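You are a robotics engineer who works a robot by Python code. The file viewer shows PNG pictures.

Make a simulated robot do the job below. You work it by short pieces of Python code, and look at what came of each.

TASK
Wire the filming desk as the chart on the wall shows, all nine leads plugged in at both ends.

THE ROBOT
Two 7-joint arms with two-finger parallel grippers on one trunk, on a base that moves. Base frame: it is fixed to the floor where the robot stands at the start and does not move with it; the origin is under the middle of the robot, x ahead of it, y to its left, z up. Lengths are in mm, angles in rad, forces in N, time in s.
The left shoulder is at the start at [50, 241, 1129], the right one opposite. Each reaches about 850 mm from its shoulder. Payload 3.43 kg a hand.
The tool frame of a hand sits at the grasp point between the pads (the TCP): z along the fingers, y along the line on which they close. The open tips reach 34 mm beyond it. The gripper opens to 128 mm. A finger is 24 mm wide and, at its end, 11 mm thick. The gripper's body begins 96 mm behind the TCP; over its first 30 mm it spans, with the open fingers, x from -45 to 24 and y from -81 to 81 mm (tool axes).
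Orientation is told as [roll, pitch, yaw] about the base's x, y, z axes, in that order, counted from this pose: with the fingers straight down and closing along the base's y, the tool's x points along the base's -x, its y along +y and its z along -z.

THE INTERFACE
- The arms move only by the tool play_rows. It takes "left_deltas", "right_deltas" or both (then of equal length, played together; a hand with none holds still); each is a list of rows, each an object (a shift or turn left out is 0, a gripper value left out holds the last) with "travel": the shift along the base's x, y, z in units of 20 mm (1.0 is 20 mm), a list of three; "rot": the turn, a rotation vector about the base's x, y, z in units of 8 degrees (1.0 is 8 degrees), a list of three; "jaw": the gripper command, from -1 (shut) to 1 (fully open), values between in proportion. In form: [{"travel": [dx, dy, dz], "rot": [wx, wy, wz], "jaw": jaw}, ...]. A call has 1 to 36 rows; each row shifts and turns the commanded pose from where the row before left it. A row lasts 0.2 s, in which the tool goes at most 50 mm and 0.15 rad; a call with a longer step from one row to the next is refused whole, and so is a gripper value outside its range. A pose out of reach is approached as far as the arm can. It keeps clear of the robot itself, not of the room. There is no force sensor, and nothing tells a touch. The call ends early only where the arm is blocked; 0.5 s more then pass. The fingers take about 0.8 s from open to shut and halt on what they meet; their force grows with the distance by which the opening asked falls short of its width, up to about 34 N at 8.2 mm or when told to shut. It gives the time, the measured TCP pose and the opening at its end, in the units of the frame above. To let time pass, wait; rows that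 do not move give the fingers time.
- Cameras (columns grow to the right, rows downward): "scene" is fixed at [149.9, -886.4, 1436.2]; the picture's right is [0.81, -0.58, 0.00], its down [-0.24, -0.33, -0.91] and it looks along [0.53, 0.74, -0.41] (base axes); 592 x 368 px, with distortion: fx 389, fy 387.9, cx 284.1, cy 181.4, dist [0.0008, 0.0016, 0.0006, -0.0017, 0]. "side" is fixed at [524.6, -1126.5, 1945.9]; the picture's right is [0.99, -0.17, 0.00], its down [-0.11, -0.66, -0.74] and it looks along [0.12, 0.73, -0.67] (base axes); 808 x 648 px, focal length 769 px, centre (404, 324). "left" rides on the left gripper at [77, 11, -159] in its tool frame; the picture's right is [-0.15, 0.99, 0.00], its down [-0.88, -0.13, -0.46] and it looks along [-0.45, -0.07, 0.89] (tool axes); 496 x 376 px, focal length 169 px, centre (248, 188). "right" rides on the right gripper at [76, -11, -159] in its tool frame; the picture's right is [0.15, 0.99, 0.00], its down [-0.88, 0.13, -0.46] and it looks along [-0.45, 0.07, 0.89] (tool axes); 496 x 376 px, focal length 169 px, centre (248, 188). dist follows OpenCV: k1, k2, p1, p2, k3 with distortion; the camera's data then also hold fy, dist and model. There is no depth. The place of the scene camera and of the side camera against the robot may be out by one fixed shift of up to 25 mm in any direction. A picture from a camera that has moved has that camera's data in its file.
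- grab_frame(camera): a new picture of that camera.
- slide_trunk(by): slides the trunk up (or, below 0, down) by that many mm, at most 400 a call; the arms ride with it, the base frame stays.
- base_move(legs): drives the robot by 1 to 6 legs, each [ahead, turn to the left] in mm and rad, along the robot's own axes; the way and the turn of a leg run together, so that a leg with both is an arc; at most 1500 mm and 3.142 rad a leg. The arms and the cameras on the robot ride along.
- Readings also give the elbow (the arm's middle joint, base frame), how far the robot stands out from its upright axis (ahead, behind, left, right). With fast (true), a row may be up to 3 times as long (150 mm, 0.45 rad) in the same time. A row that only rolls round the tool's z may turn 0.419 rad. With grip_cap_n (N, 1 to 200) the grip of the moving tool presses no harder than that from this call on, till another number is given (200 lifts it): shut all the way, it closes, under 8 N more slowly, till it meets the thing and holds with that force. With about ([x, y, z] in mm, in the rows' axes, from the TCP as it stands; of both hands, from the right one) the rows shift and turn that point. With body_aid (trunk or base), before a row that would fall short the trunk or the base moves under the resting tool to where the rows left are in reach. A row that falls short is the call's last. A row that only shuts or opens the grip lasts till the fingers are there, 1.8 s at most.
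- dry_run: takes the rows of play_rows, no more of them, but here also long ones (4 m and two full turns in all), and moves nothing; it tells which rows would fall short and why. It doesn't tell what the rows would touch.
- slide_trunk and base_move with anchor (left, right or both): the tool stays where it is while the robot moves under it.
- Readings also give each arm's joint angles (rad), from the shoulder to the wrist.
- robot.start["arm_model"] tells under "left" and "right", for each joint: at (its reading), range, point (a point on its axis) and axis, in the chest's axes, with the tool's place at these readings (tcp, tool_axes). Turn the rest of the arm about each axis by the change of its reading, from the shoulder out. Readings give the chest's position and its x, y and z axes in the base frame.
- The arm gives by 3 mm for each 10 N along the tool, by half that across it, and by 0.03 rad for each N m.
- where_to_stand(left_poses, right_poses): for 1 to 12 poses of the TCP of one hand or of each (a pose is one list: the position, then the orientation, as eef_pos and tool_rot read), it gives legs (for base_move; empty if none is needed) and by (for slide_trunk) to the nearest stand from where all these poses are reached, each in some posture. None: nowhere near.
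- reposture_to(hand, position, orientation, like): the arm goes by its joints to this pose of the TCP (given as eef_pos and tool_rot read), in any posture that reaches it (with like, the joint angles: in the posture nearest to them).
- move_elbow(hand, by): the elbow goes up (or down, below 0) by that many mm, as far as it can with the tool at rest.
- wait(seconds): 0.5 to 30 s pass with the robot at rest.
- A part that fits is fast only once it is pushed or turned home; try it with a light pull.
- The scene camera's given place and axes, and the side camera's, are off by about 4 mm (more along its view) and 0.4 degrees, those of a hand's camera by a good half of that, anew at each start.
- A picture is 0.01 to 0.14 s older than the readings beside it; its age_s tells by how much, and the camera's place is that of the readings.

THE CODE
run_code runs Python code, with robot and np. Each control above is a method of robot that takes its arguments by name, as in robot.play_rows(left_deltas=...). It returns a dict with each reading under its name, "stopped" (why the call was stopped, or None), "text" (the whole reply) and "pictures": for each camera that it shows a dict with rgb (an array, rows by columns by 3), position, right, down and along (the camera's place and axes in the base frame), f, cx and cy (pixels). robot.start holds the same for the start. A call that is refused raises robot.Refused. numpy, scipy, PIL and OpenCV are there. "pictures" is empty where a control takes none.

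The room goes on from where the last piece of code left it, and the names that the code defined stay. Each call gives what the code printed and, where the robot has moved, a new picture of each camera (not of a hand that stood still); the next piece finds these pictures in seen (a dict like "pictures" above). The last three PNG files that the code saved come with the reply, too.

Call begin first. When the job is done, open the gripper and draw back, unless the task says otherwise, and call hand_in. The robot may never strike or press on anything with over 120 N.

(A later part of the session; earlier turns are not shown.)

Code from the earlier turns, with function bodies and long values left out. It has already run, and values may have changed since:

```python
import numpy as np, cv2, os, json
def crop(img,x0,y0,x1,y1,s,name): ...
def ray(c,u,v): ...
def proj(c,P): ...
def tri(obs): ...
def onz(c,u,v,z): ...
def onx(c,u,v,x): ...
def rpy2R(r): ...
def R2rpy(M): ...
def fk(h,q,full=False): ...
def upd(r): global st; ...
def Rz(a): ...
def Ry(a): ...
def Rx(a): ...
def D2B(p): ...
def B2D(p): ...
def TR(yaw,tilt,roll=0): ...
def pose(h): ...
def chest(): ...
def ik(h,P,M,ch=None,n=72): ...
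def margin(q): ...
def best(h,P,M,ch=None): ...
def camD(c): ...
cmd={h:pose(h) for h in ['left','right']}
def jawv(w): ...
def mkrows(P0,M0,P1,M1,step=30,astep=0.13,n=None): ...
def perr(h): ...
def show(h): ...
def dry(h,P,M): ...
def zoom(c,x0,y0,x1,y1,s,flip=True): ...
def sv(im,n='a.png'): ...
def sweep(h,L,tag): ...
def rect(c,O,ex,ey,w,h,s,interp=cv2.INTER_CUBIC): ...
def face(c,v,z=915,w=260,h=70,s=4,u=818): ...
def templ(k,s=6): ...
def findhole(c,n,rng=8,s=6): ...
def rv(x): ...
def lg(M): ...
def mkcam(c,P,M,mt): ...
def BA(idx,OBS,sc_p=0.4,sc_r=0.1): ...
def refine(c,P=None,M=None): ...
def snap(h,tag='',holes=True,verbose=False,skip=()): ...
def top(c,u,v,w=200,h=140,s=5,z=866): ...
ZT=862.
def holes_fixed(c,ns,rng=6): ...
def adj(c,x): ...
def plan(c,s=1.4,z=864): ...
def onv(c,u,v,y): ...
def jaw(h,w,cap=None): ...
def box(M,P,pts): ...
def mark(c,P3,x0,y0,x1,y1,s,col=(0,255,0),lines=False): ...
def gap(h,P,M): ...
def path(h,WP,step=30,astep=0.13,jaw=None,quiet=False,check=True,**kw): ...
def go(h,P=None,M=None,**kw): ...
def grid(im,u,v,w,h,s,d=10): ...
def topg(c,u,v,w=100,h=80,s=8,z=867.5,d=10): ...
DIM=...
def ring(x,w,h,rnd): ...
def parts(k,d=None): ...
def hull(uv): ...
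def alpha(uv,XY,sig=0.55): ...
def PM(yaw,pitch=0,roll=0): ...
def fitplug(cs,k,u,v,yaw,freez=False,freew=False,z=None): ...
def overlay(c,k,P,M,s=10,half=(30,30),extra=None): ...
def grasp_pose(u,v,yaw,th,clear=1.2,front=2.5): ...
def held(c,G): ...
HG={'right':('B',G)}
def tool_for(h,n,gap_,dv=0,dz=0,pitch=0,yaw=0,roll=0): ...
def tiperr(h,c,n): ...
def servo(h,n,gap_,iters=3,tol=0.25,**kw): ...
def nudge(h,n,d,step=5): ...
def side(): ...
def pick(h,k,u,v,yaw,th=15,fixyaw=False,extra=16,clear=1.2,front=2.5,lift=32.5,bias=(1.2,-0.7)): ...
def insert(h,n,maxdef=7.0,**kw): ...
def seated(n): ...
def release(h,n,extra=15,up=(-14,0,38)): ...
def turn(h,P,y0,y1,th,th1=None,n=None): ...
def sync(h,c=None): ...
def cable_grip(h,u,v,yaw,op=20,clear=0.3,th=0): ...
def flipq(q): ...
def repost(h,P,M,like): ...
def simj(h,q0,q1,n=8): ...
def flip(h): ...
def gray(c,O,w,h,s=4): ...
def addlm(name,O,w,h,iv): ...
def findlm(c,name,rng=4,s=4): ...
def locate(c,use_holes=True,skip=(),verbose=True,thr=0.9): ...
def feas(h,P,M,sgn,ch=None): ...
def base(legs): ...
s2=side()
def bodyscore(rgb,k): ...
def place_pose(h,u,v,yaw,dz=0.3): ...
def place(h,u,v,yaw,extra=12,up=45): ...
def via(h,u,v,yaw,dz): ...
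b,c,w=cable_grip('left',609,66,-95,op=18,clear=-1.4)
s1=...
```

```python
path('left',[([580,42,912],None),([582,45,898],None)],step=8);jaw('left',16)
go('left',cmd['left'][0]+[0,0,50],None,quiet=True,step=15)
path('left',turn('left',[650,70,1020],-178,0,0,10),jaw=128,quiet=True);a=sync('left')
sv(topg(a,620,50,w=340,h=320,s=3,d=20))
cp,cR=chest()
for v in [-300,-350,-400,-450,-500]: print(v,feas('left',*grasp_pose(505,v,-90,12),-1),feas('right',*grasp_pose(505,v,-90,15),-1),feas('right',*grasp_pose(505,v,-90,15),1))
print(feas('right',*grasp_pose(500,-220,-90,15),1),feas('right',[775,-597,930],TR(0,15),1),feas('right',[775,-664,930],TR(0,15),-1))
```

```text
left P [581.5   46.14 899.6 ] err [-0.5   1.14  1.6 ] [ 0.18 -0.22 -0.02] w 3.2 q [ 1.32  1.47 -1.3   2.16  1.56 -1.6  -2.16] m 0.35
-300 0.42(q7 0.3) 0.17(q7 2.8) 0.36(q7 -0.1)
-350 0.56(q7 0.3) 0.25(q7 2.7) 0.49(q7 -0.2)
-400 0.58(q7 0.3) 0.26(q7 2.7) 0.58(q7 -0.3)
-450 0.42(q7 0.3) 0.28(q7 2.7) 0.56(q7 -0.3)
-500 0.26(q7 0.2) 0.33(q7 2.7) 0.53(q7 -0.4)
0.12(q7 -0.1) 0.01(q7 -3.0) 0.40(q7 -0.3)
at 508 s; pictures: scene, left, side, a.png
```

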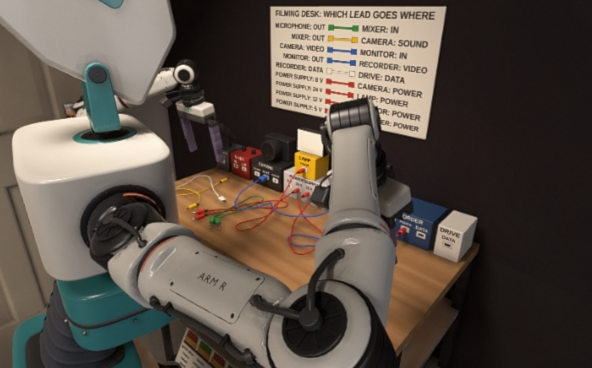

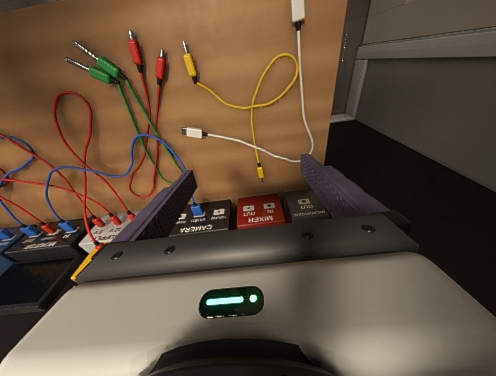

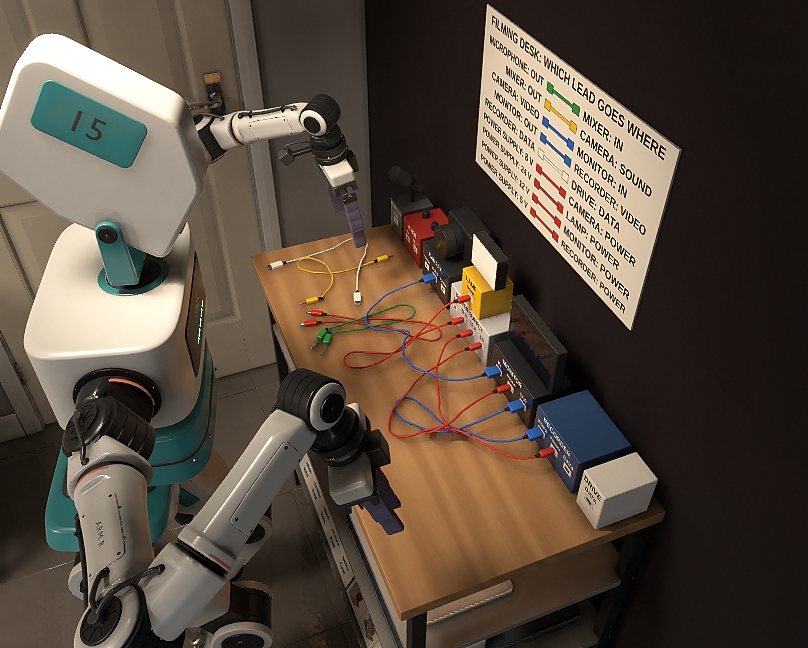

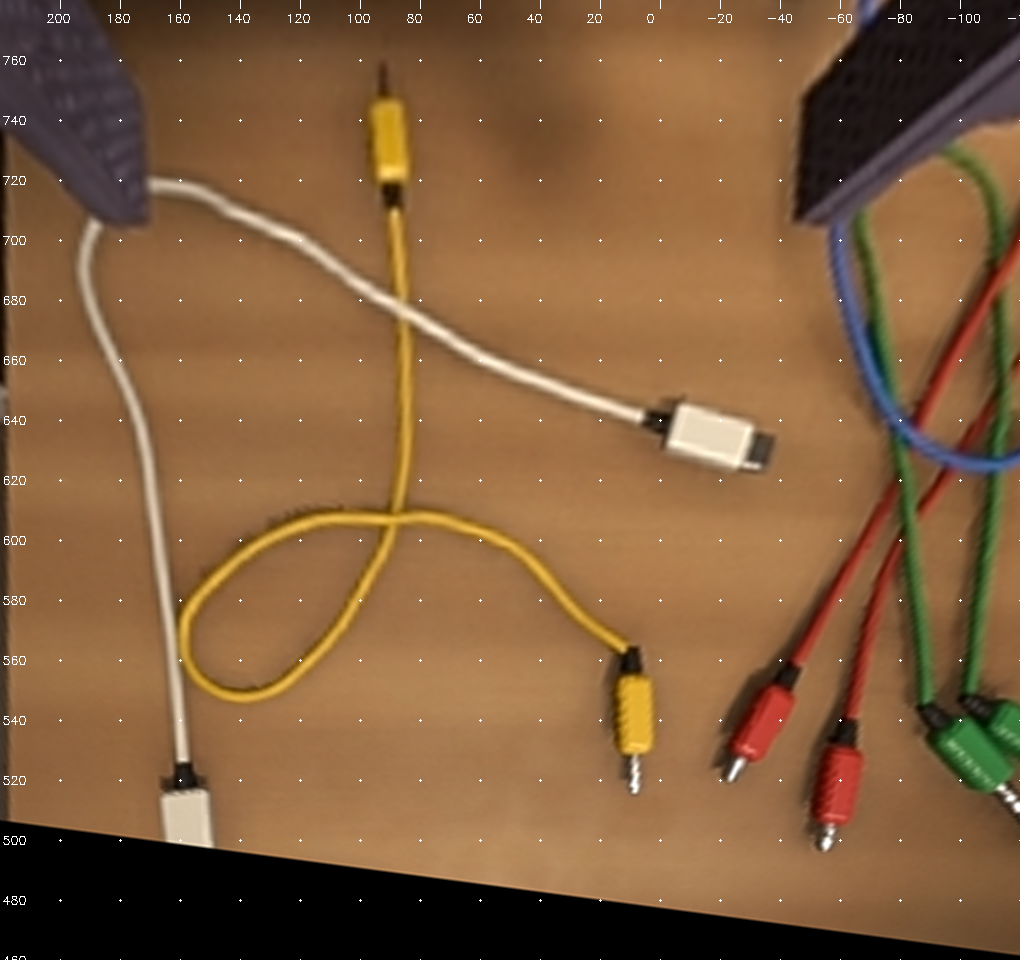

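```python
wR=fitplug(a,'U',635,-16,-100);print(wR)
path('left',turn('left',[520,158,975],0,-178,10,12),jaw=50,quiet=True)
e=pick('left','U',504.5,157.5,-178,th=12,extra=14,clear=0.0,bias=(-0.5,-1.0))
path('left',[via('left',520,150,-175,100),via('left',540,80,-140,170),via('left',540,-40,-100,200),via('left',525,-180,-90,170),via('left',508,-290,-90,70)],step=20)
s1=side()
f=place('left',505,-312,-90)
s2=side();sv(np.vstack([plan(s1,1.0),plan(s2,1.0)]))
```

```text
[ 634.75  -15.8  -107.2   866.5    15.  ]
fit [ 504.33  160.93 -172.4 ] guess 504.5 157.5 -178
at grasp err [-0.76 -0.45 -0.64]
width 14.8
G [-0.38 -0.35 32.28]
Traceback (most recent call last):
  File "code62", line 5, in <module>
    path('left',[via('left',520,150,-175,100),via('left',540,80,-140,170),via('left',540,-40,-100,200),via('left',525,-180,-90,170),via('left',508,-290,-90,70)],step=20)
    ~~~~^^^^^^^^^^^^^^^^^^^^^^^^^^^^^^^^^^^^^^^^^^^^^^^^^^^^^^^^^^^^^^^^^^^^^^^^^^^^^^^^^^^^^^^^^^^^^^^^^^^^^^^^^^^^^^^^^^^^^^^^^^^^^^^^^^^^^^^^^^^^^^^^^^^^^^^^^^^^^^^^^
  File "code16", line 21, in path
    if 'every row is in reach' not in t: raise Exception('dry run: '+t)
                                         ^^^^^^^^^^^^^^^^^^^^^^^^^^^^^^
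Exception: dry run: left hand would fall short: row 32 (row 32: joint 1, 2 at its end (1 is at the shoulder); short by 20.0 mm and 0.0 rad; another posture of the arm reaches the last pose; with body_aid the robot looks for a place from which the rows are in reach)
at 518 s; pictures: scene, left, side, pick.png
```

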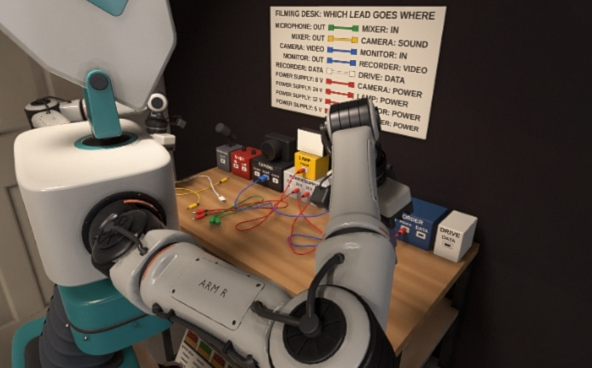

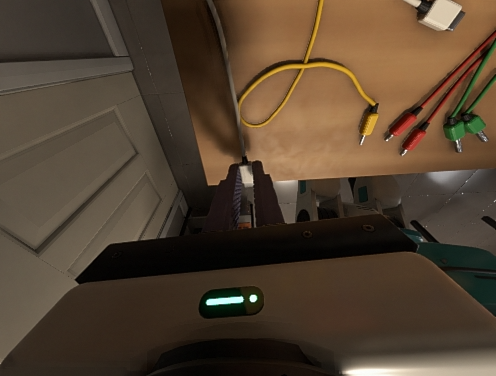

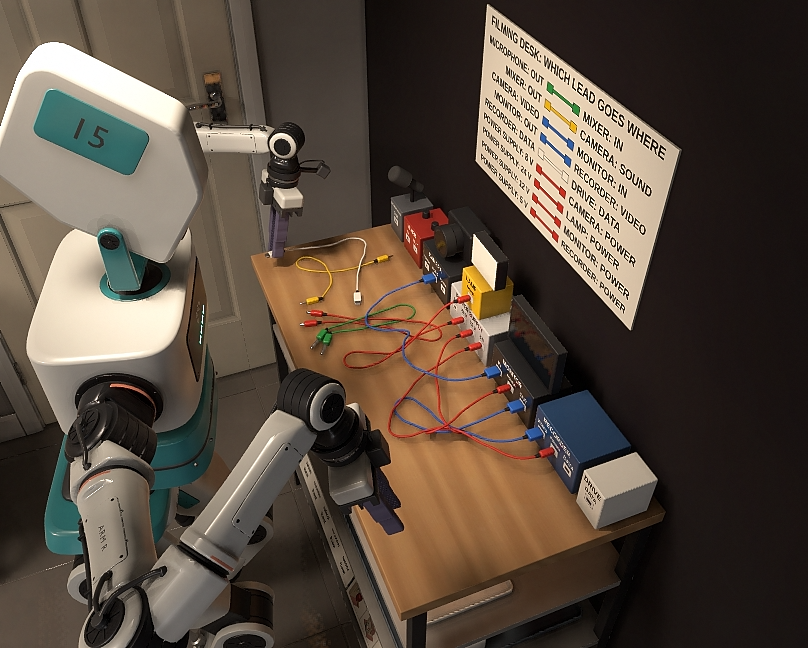

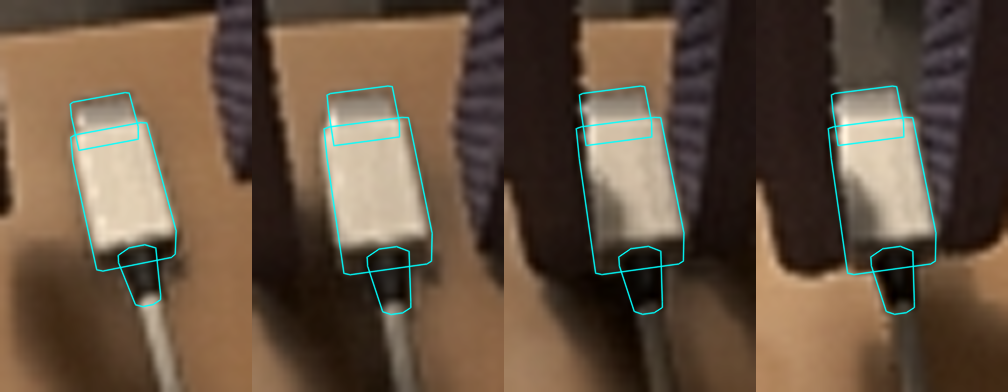

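```python
path('left',[via('left',530,150,-170,80),via('left',580,80,-130,130),via('left',590,-40,-95,140)],step=20)
s1=side()
path('left',[via('left',570,-180,-85,125),via('left',525,-290,-85,60)],step=20)
s2=side();sv(np.vstack([plan(s1,1.0),plan(s2,1.0)]))
```

```text
left P [ 590.38  -34.23 1038.5 ] err [-0.58 -1.25  1.01] [ 0.14 -0.01 -0.4 ] w 14.8 q [ 1.61  1.25 -1.14  2.01  1.92 -1.81 -0.56] m 0.20
left P [ 525.1 -282.3  957.1] err [ 0.37  0.62 -0.39] [-0.   -0.34 -0.3 ] w 14.8 q [ 1.55  0.53 -1.36  2.06  1.58 -1.55  0.3 ] m 0.45
at 526 s; pictures: scene, left, side, a.png
```

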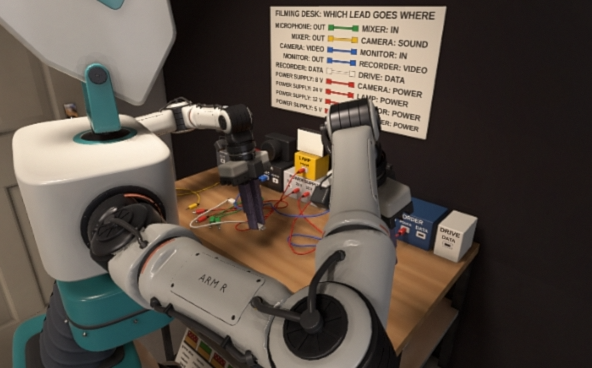

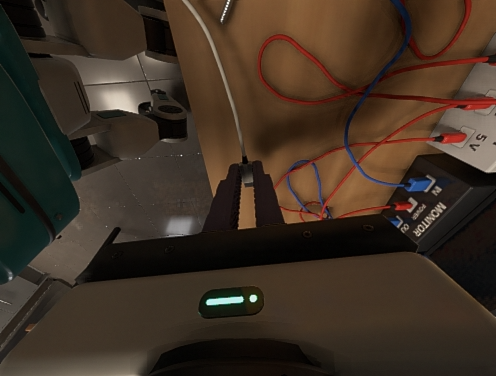

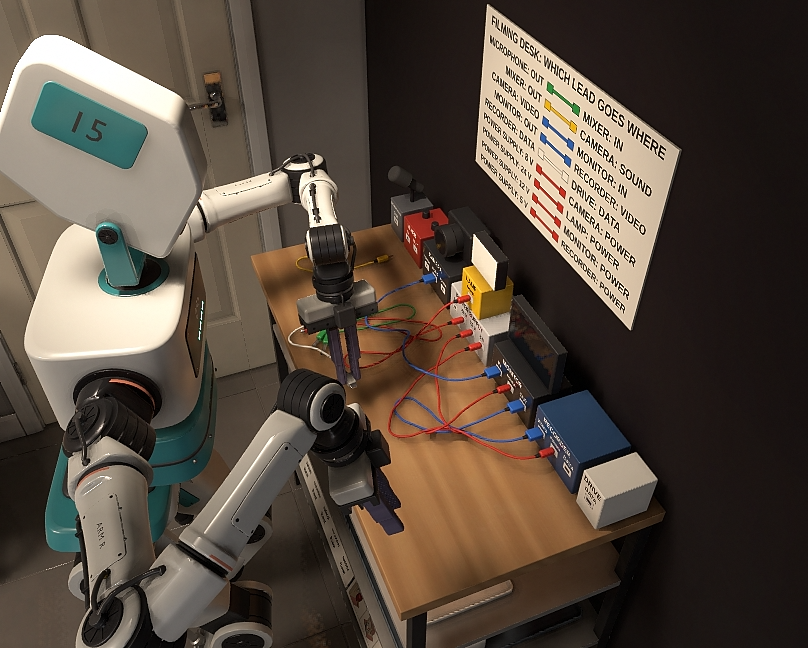

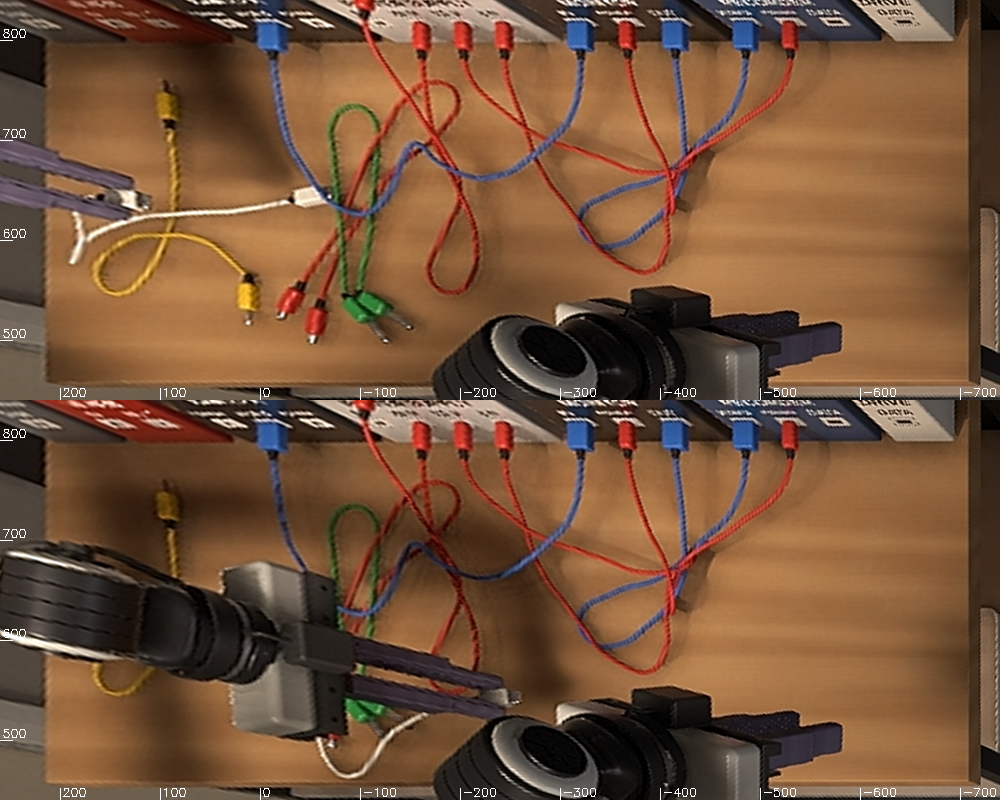

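```python
path('left',[via('left',515,-335,-90,40)],step=12,quiet=True)
f=place('left',512,-338,-90)
path('left',turn('left',[600,-200,1010],-90,-30,12,10)+[([620,-70,1010],TR(0,5))],jaw=128,quiet=True);a=sync('left')
sv(topg(a,600,-100,w=420,h=300,s=2.8,d=20));sv(plan(side()),'b.png')
```

```text
at 535 s; pictures: scene, left, side, a.png, b.png
```

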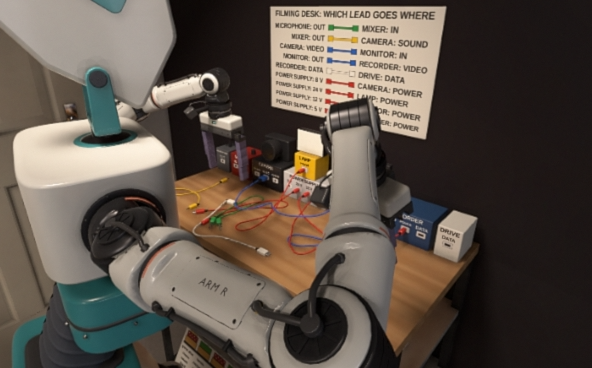

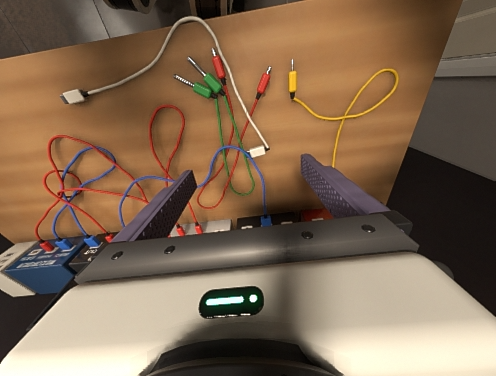

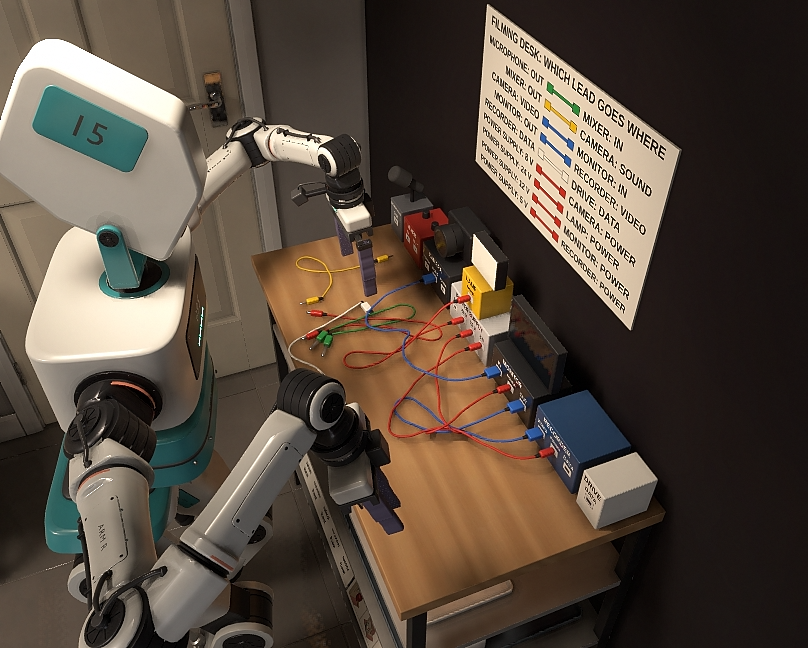

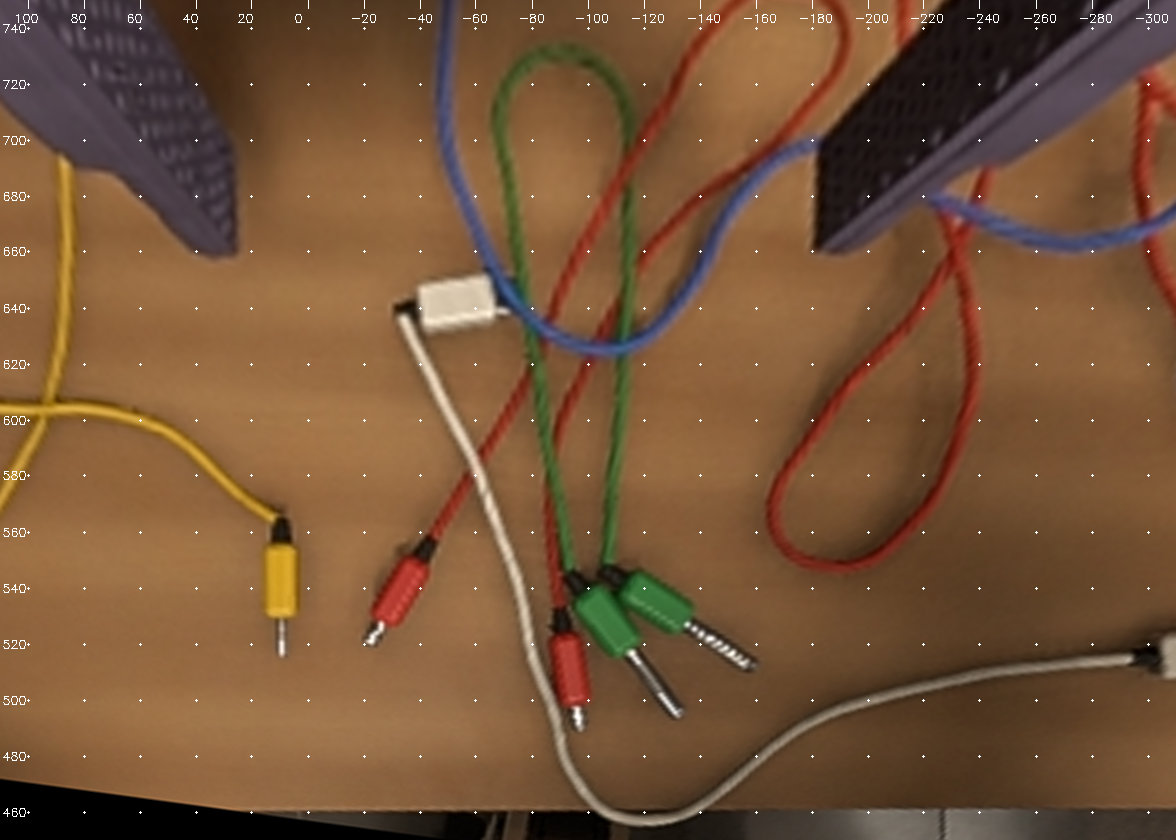

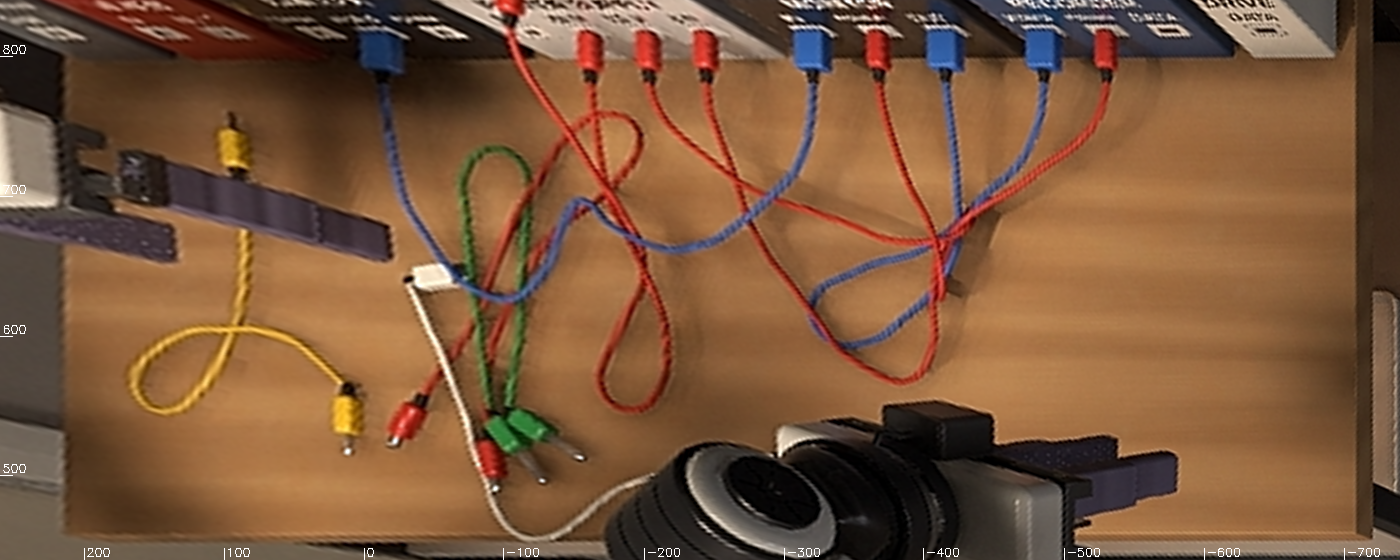

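```python
go('left',[609,-48.5,950],TR(24,0),jaw=11,quiet=True)
b=sync('left');sv(topg(b,600,-50,w=90,h=110,s=6,z=865),'b.png')
b,c,w=cable_grip('left',609,-48.5,24,op=11,clear=-1.2)
sv(np.hstack([zoom(v,200,120,300,220,5) for v in (b,c)]))
if 1.5<w<4.5:
    path('left',[([611,-42,898],None),([630,8,898],TR(-15,0))],step=6);jaw('left',14)
    go('left',cmd['left'][0]+[0,0,50],None,quiet=True,step=15)
    go('left',[640,-40,1010],TR(0,5),jaw=128,quiet=True);a=sync('left')
    sv(topg(a,600,-100,w=420,h=300,s=2.8,d=20),'c.png')
```

```text
err [ 0.11 -1.38 -1.55]
w 2.6
left P [628.8    7.41 897.9 ] err [-1.2  -0.59 -0.1 ] [-0.14  0.15  0.16] w 2.6 q [ 1.44  1.25 -1.4   1.98  1.55 -1.62  0.71] m 0.38
at 545 s; pictures: scene, left, side, b.png, a.png, c.png
```

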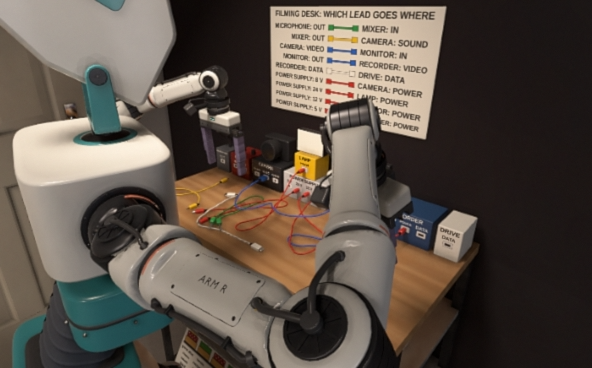

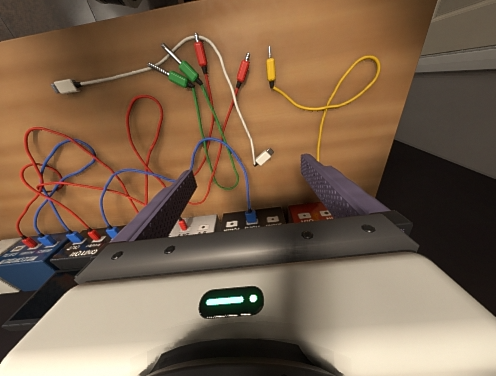

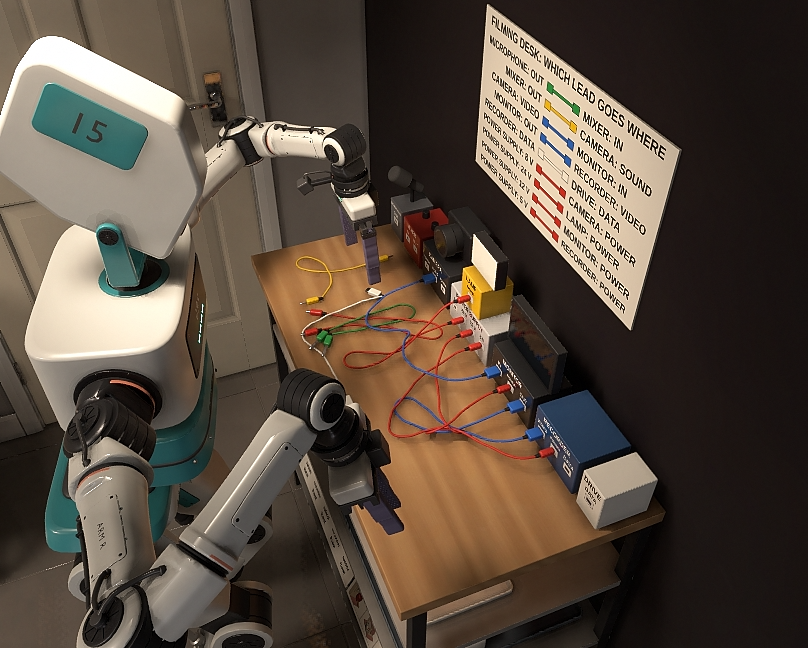

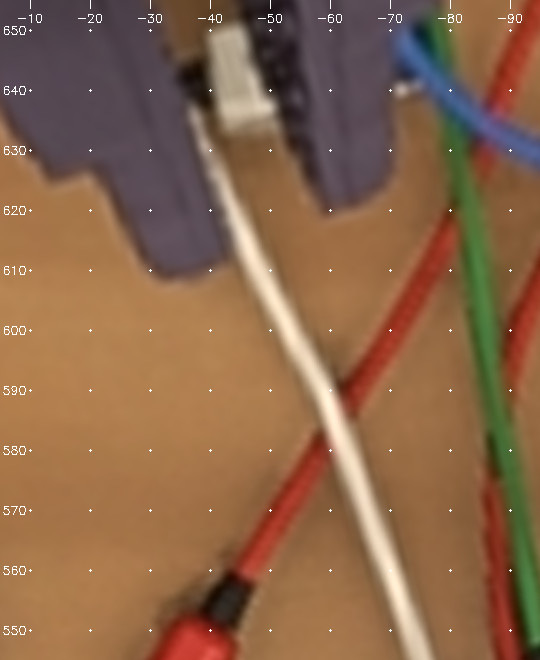

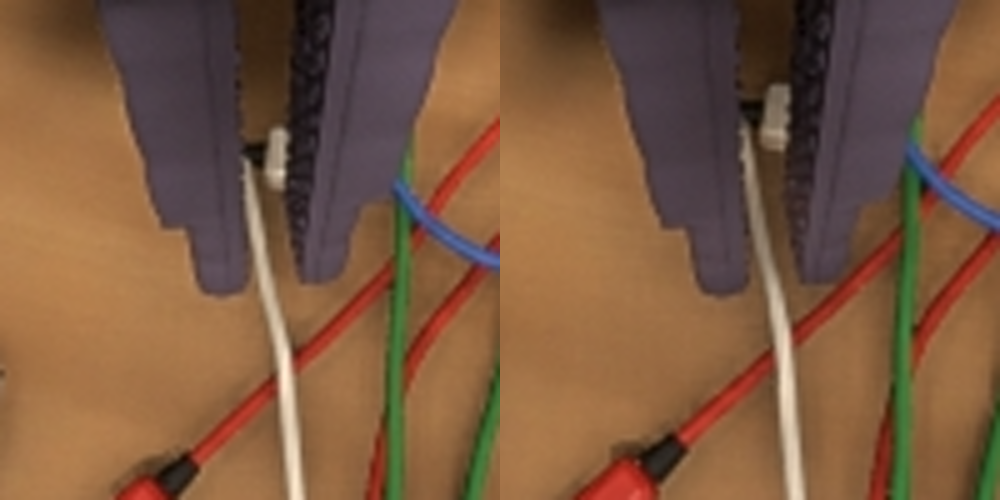

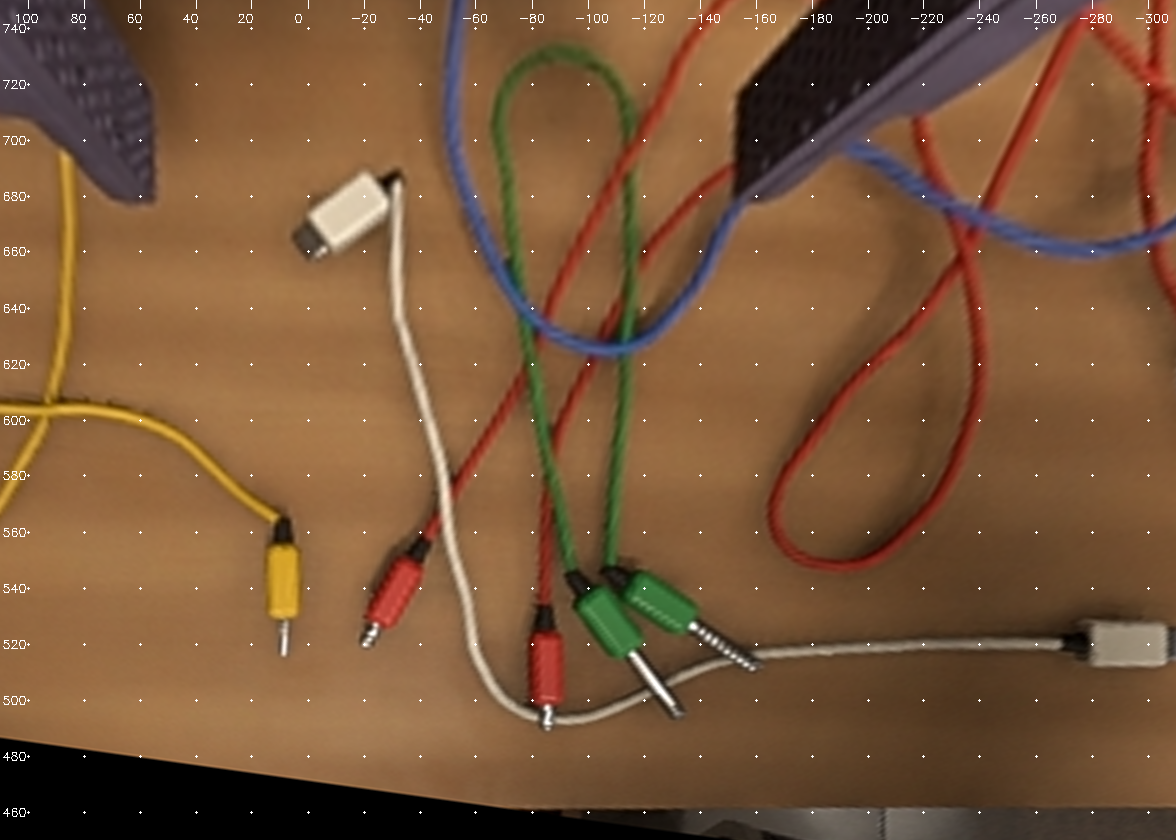

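```python
x=fitplug(a,'U',674,-14,125);print(x)
def pickv(h,k,u,v,yaw,tyaw,shift=0,op=None,clear=-0.8):
    "plain vertical grip for moving a plug"
    W=DIM[k][0];ax=PM(yaw)[:,0];P=np.array([u,v,ZT+34+clear])+ax*shift;M=TR(tyaw,0)
    go(h,P+[0,0,22],M,jaw=op or W+10,step=20,quiet=True);b=sync(h)
    go(h,P,M,step=6,quiet=True,check=False);c=snap(h);print('err',c['T'][0]-P)
    w=jaw(h,0);d=snap(h);print('w',w);Pp=np.array([u,v,ZT-0.8+DIM[k][1]/2]);Pt,Mt=d['T'];g=Mt.T@(Pp-Pt);g[1]=0
    HG[h]=(k,(g,M.T@PM(yaw)))
    sv(np.hstack([overlay(v_,k,Pp,PM(yaw),s=6,half=(25,30)) for v_ in (b,c,d)]),'pick.png');return w
go('left',[665,-10,980],TR(-55,0),jaw=40,quiet=True)
w=pickv('left','U',x[0],x[1],125,-55,shift=9,op=22)
if abs(w-15)<2:
    path('left',[via('left',672,-14,125,15),via('left',660,-20,60,25),via('left',620,-25,10,30),via('left',590,-30,0,40)],step=10)
    s1=side();sv(plan(s1),'b.png')
```

```text
[675.12 -16.7  124.99 866.5   15.  ]
err [0.71 0.17 1.85]
w 14.8
left P [600.29 -28.72 939.1 ] err [1.45 1.28 1.61] [0.4  0.34 0.03] w 14.8 q [ 1.47  1.19 -1.3   2.08  1.63 -1.75 -1.99] m 0.26
at 556 s; pictures: scene, left, side, pick.png, b.png
```

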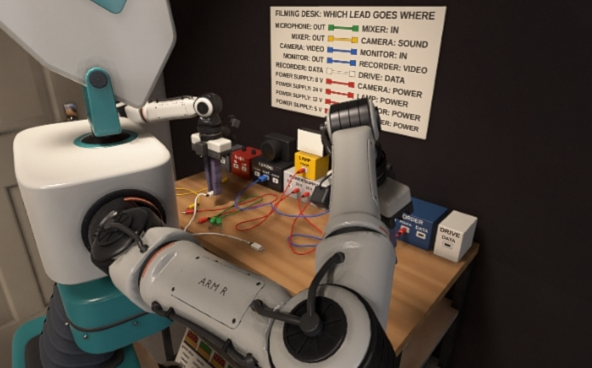

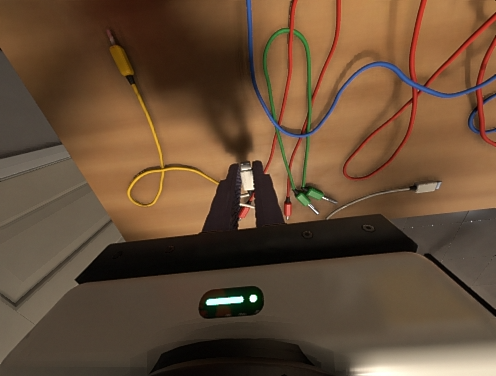

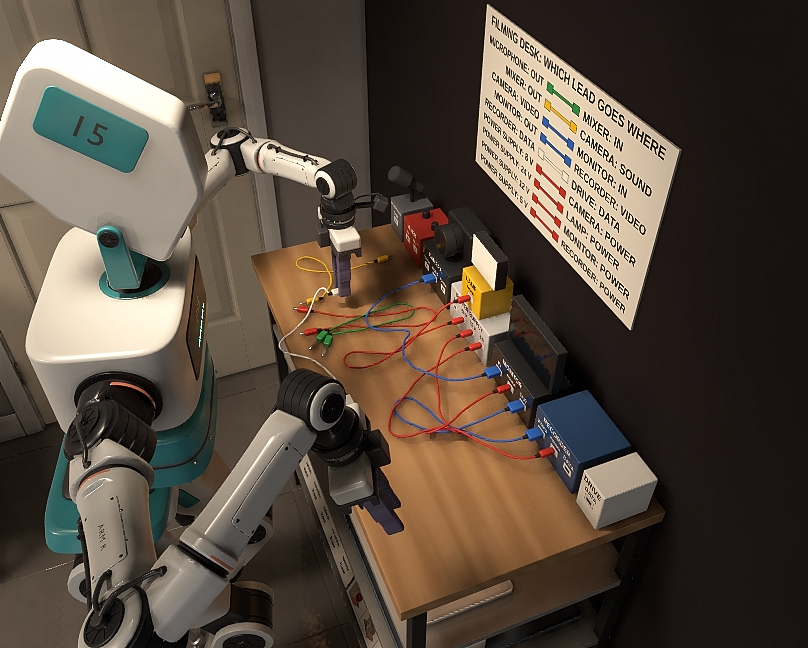

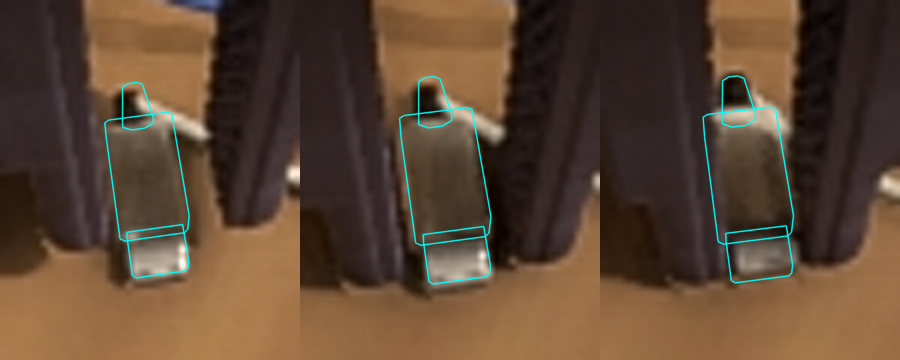

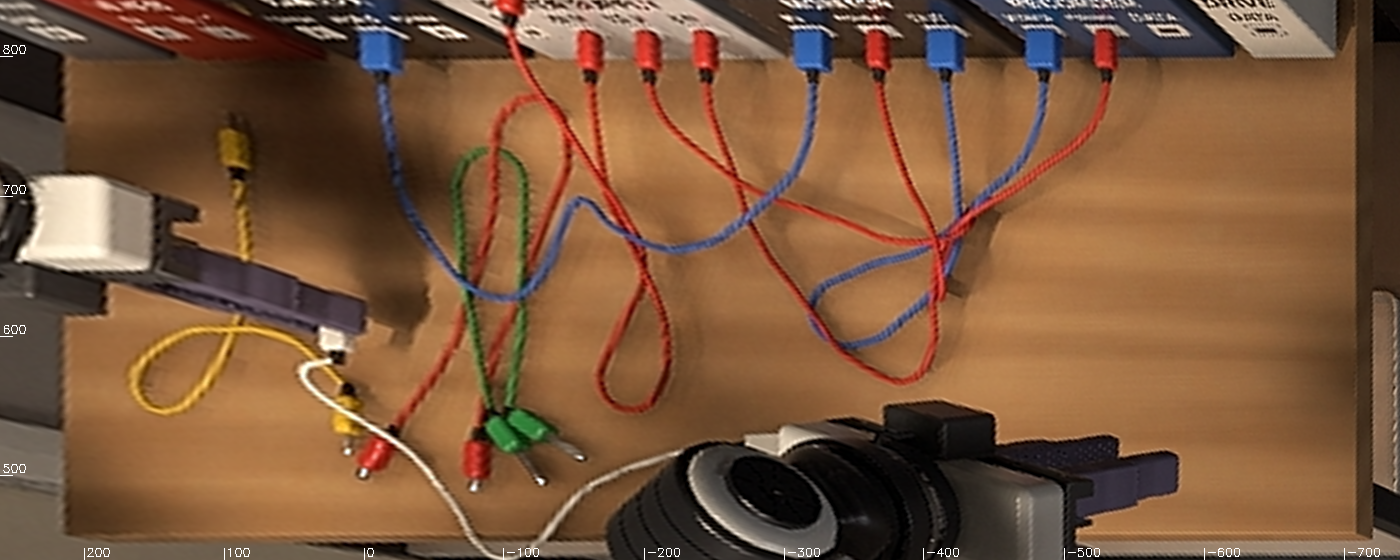

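```python
path('left',[via('left',575,-45,-20,110),via('left',560,-150,-45,135)],step=15)
s1=side()
path('left',[via('left',555,-300,-55,125),via('left',550,-420,-60,100)],step=15)
s2=side();sv(np.vstack([plan(s1,1.0),plan(s2,1.0)]))
```

```text
left P [ 565.47 -157.56 1033.5 ] err [-0.78 -1.3   1.01] [ 0.08 -0.24  0.33] w 14.8 q [ 1.83  0.77 -1.39  1.99  1.89 -1.81 -2.4 ] m 0.19
left P [ 554.39 -427.35  997.3 ] err [-0.03  0.31 -0.19] [ 0.08 -0.48  0.26] w 14.8 q [ 1.77 -0.1  -1.48  1.23  1.73 -1.7  -2.59] m 0.31
at 563 s; pictures: scene, left, side, a.png
```

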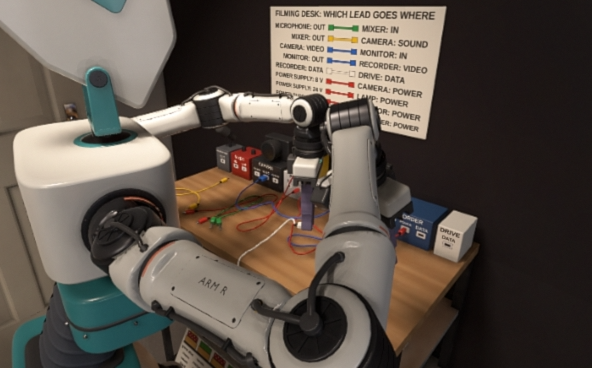

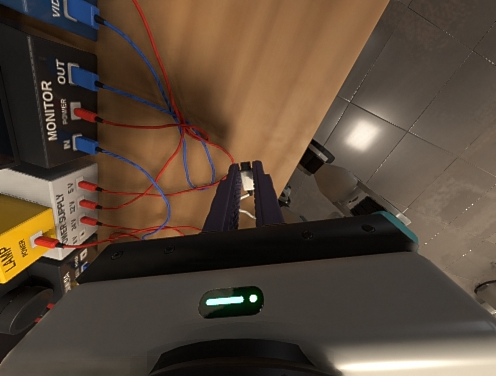

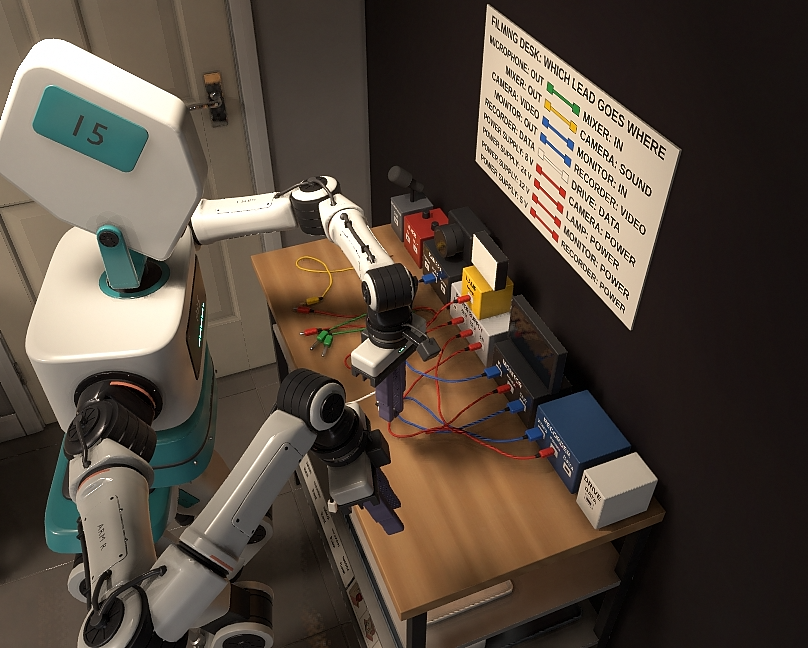

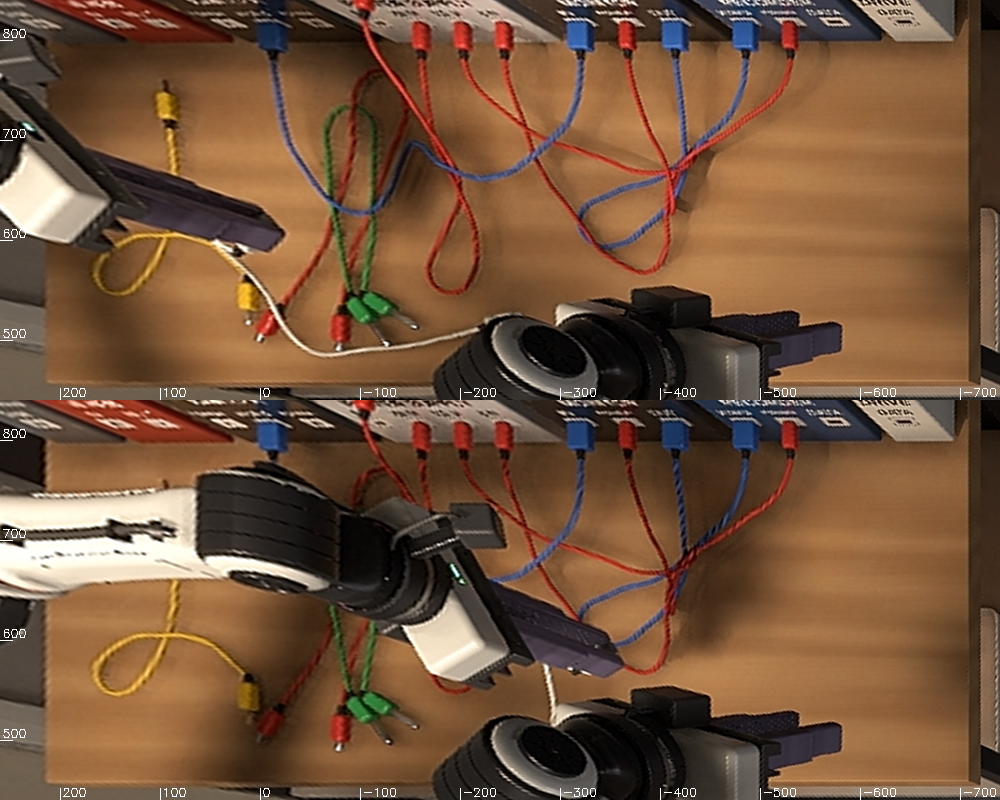

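```python
b=snap('right');sv(zoom(b,270,20,496,220,4))
sv(topg(b,520,-380,w=340,h=240,s=3,d=20),'b.png')
```

```text
at 566 s; pictures: a.png, b.png
```

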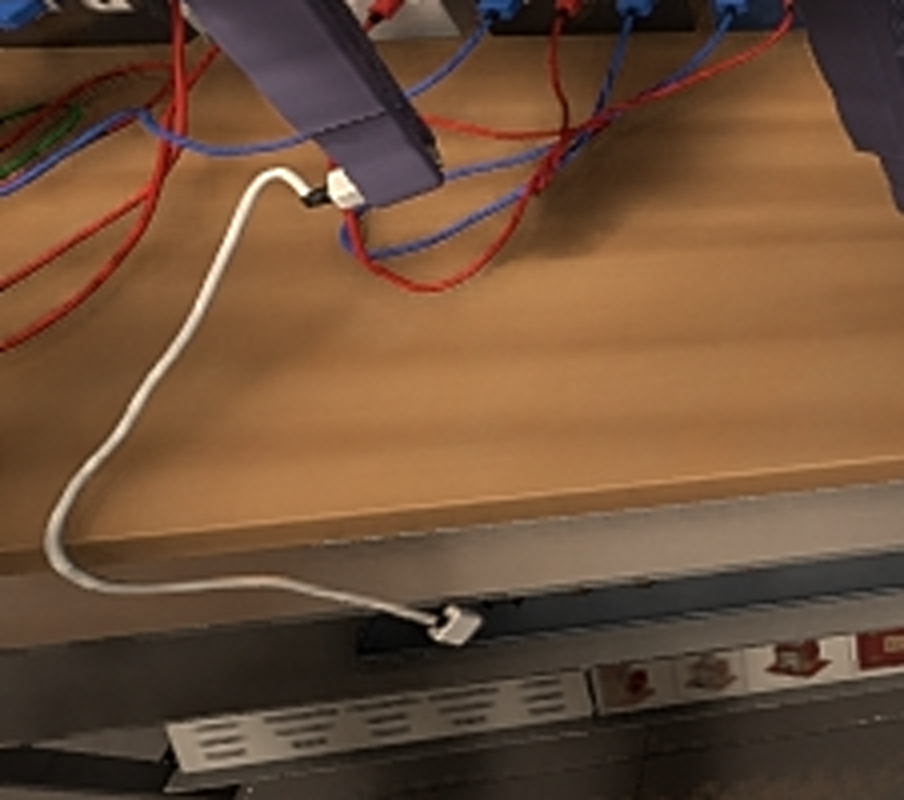

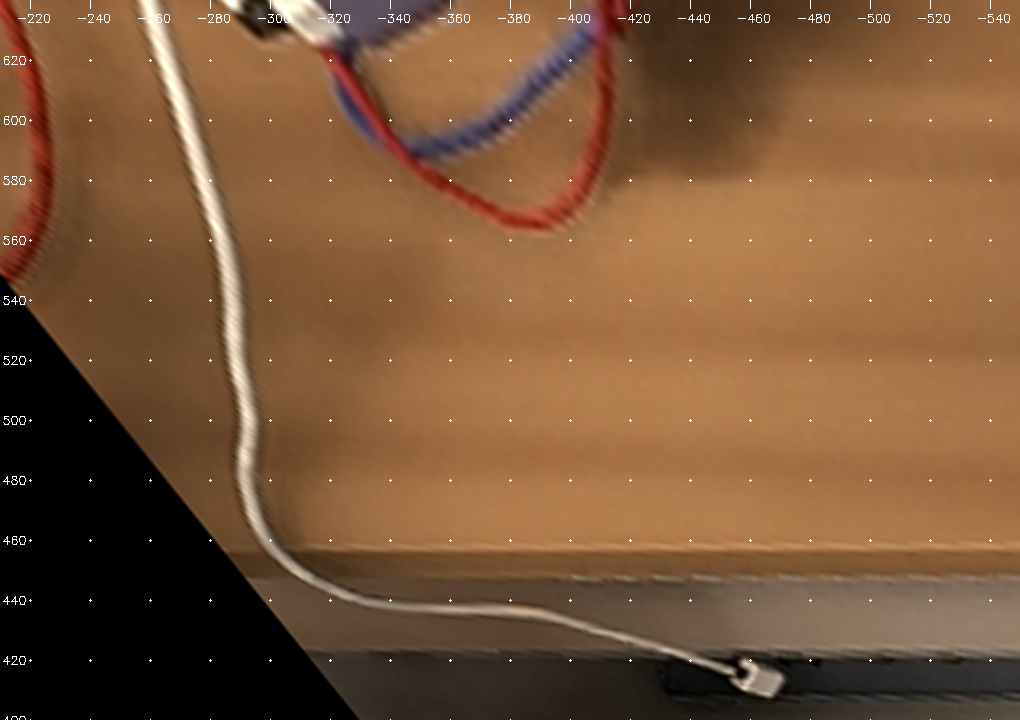

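```python
def vip(h,u,v,yaw,dz,pitch=0):
    k,G=HG[h];M=PM(yaw,pitch)@G[1].T;return np.array([u,v,ZT+4+dz])-M@G[0],M
def dryp(h,WP):
    P0,M0=cmd[h];rows=[]
    for P,M in WP: rows+=mkrows(P0,M0,np.asarray(P,float),M,n=max(1,36//len(WP)));P0,M0=P,M
    return robot.dry_run(**{h+'_deltas':rows})['text']
WP=[vip('left',540,-400,-60,200,25),vip('left',510,-390,-60,350,60),vip('left',500,-380,-60,520,80)]
print(dryp('left',WP))
for w in WP+[vip('left',560,-220,-45,540,80),vip('left',600,-560,-70,510,80),vip('left',560,-450,-70,300,50)]: print(w[0],feas('left',*w,-1),feas('left',*w,1))
print(dryp('left',WP+[vip('left',560,-220,-45,540,80),vip('left',600,-560,-70,510,80),vip('left',560,-450,-70,300,50)]))
```

```text
every row is in reach
[ 537.35 -395.42 1098.28] 0.63(q7 -2.4) 0.67(q7 0.7)
[ 498.58 -370.21 1239.4 ] 0.36(q7 -2.2) 0.36(q7 1.0)
[ 485.26 -354.47 1400.18] 0.50(q7 -2.2) 0.50(q7 1.0)
[ 539.16 -199.16 1420.18] 0.47(q7 -2.3) 0.47(q7 0.9)
[ 589.92 -532.3  1390.18] 0.50(q7 -2.5) 0.58(q7 0.6)
[ 553.69 -432.67 1193.02] 0.50(q7 -2.5) 0.70(q7 0.6)
every row is in reach
at 568 s; pictures: scene, side
```

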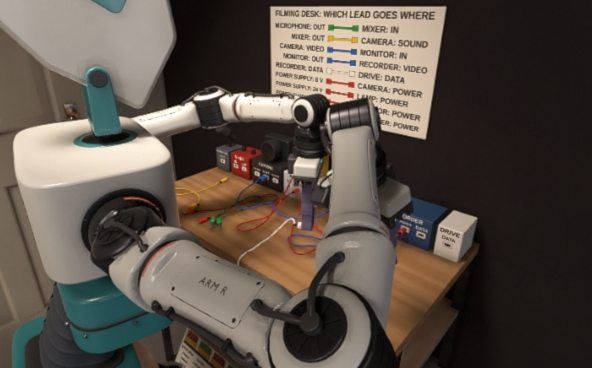

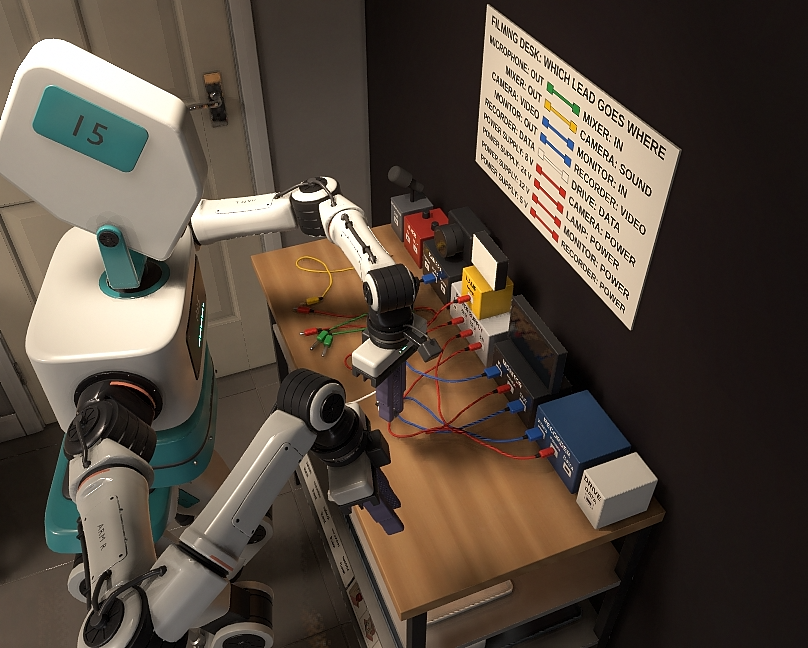

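```python
path('left',[vip('left',540,-400,-65,200,25),vip('left',525,-390,-72,320,55)],step=12)
b=snap('right')
path('left',[vip('left',520,-385,-72,420,70),vip('left',520,-380,-72,530,80)],step=8)
upd(robot.wait(seconds=2));c=snap('right');sv(np.hstack([zoom(v,270,20,496,220,2.5) for v in (b,c)]))
```

```text
left P [ 519.19 -370.79 1211.8 ] err [ 0.6  -0.5   0.49] [-0.01  0.03  0.01] w 14.7 q [ 1.85  0.53 -1.05  2.07  1.53 -1.24 -2.45] m 0.44
left P [ 510.53 -352.41 1410.6 ] err [-0.36 -0.44  0.42] [-0.1   0.17  0.08] w 14.7 q [ 2.01  0.55 -0.85  1.89  1.51 -1.11 -2.46] m 0.54
at 581 s; pictures: scene, left, side, a.png
```

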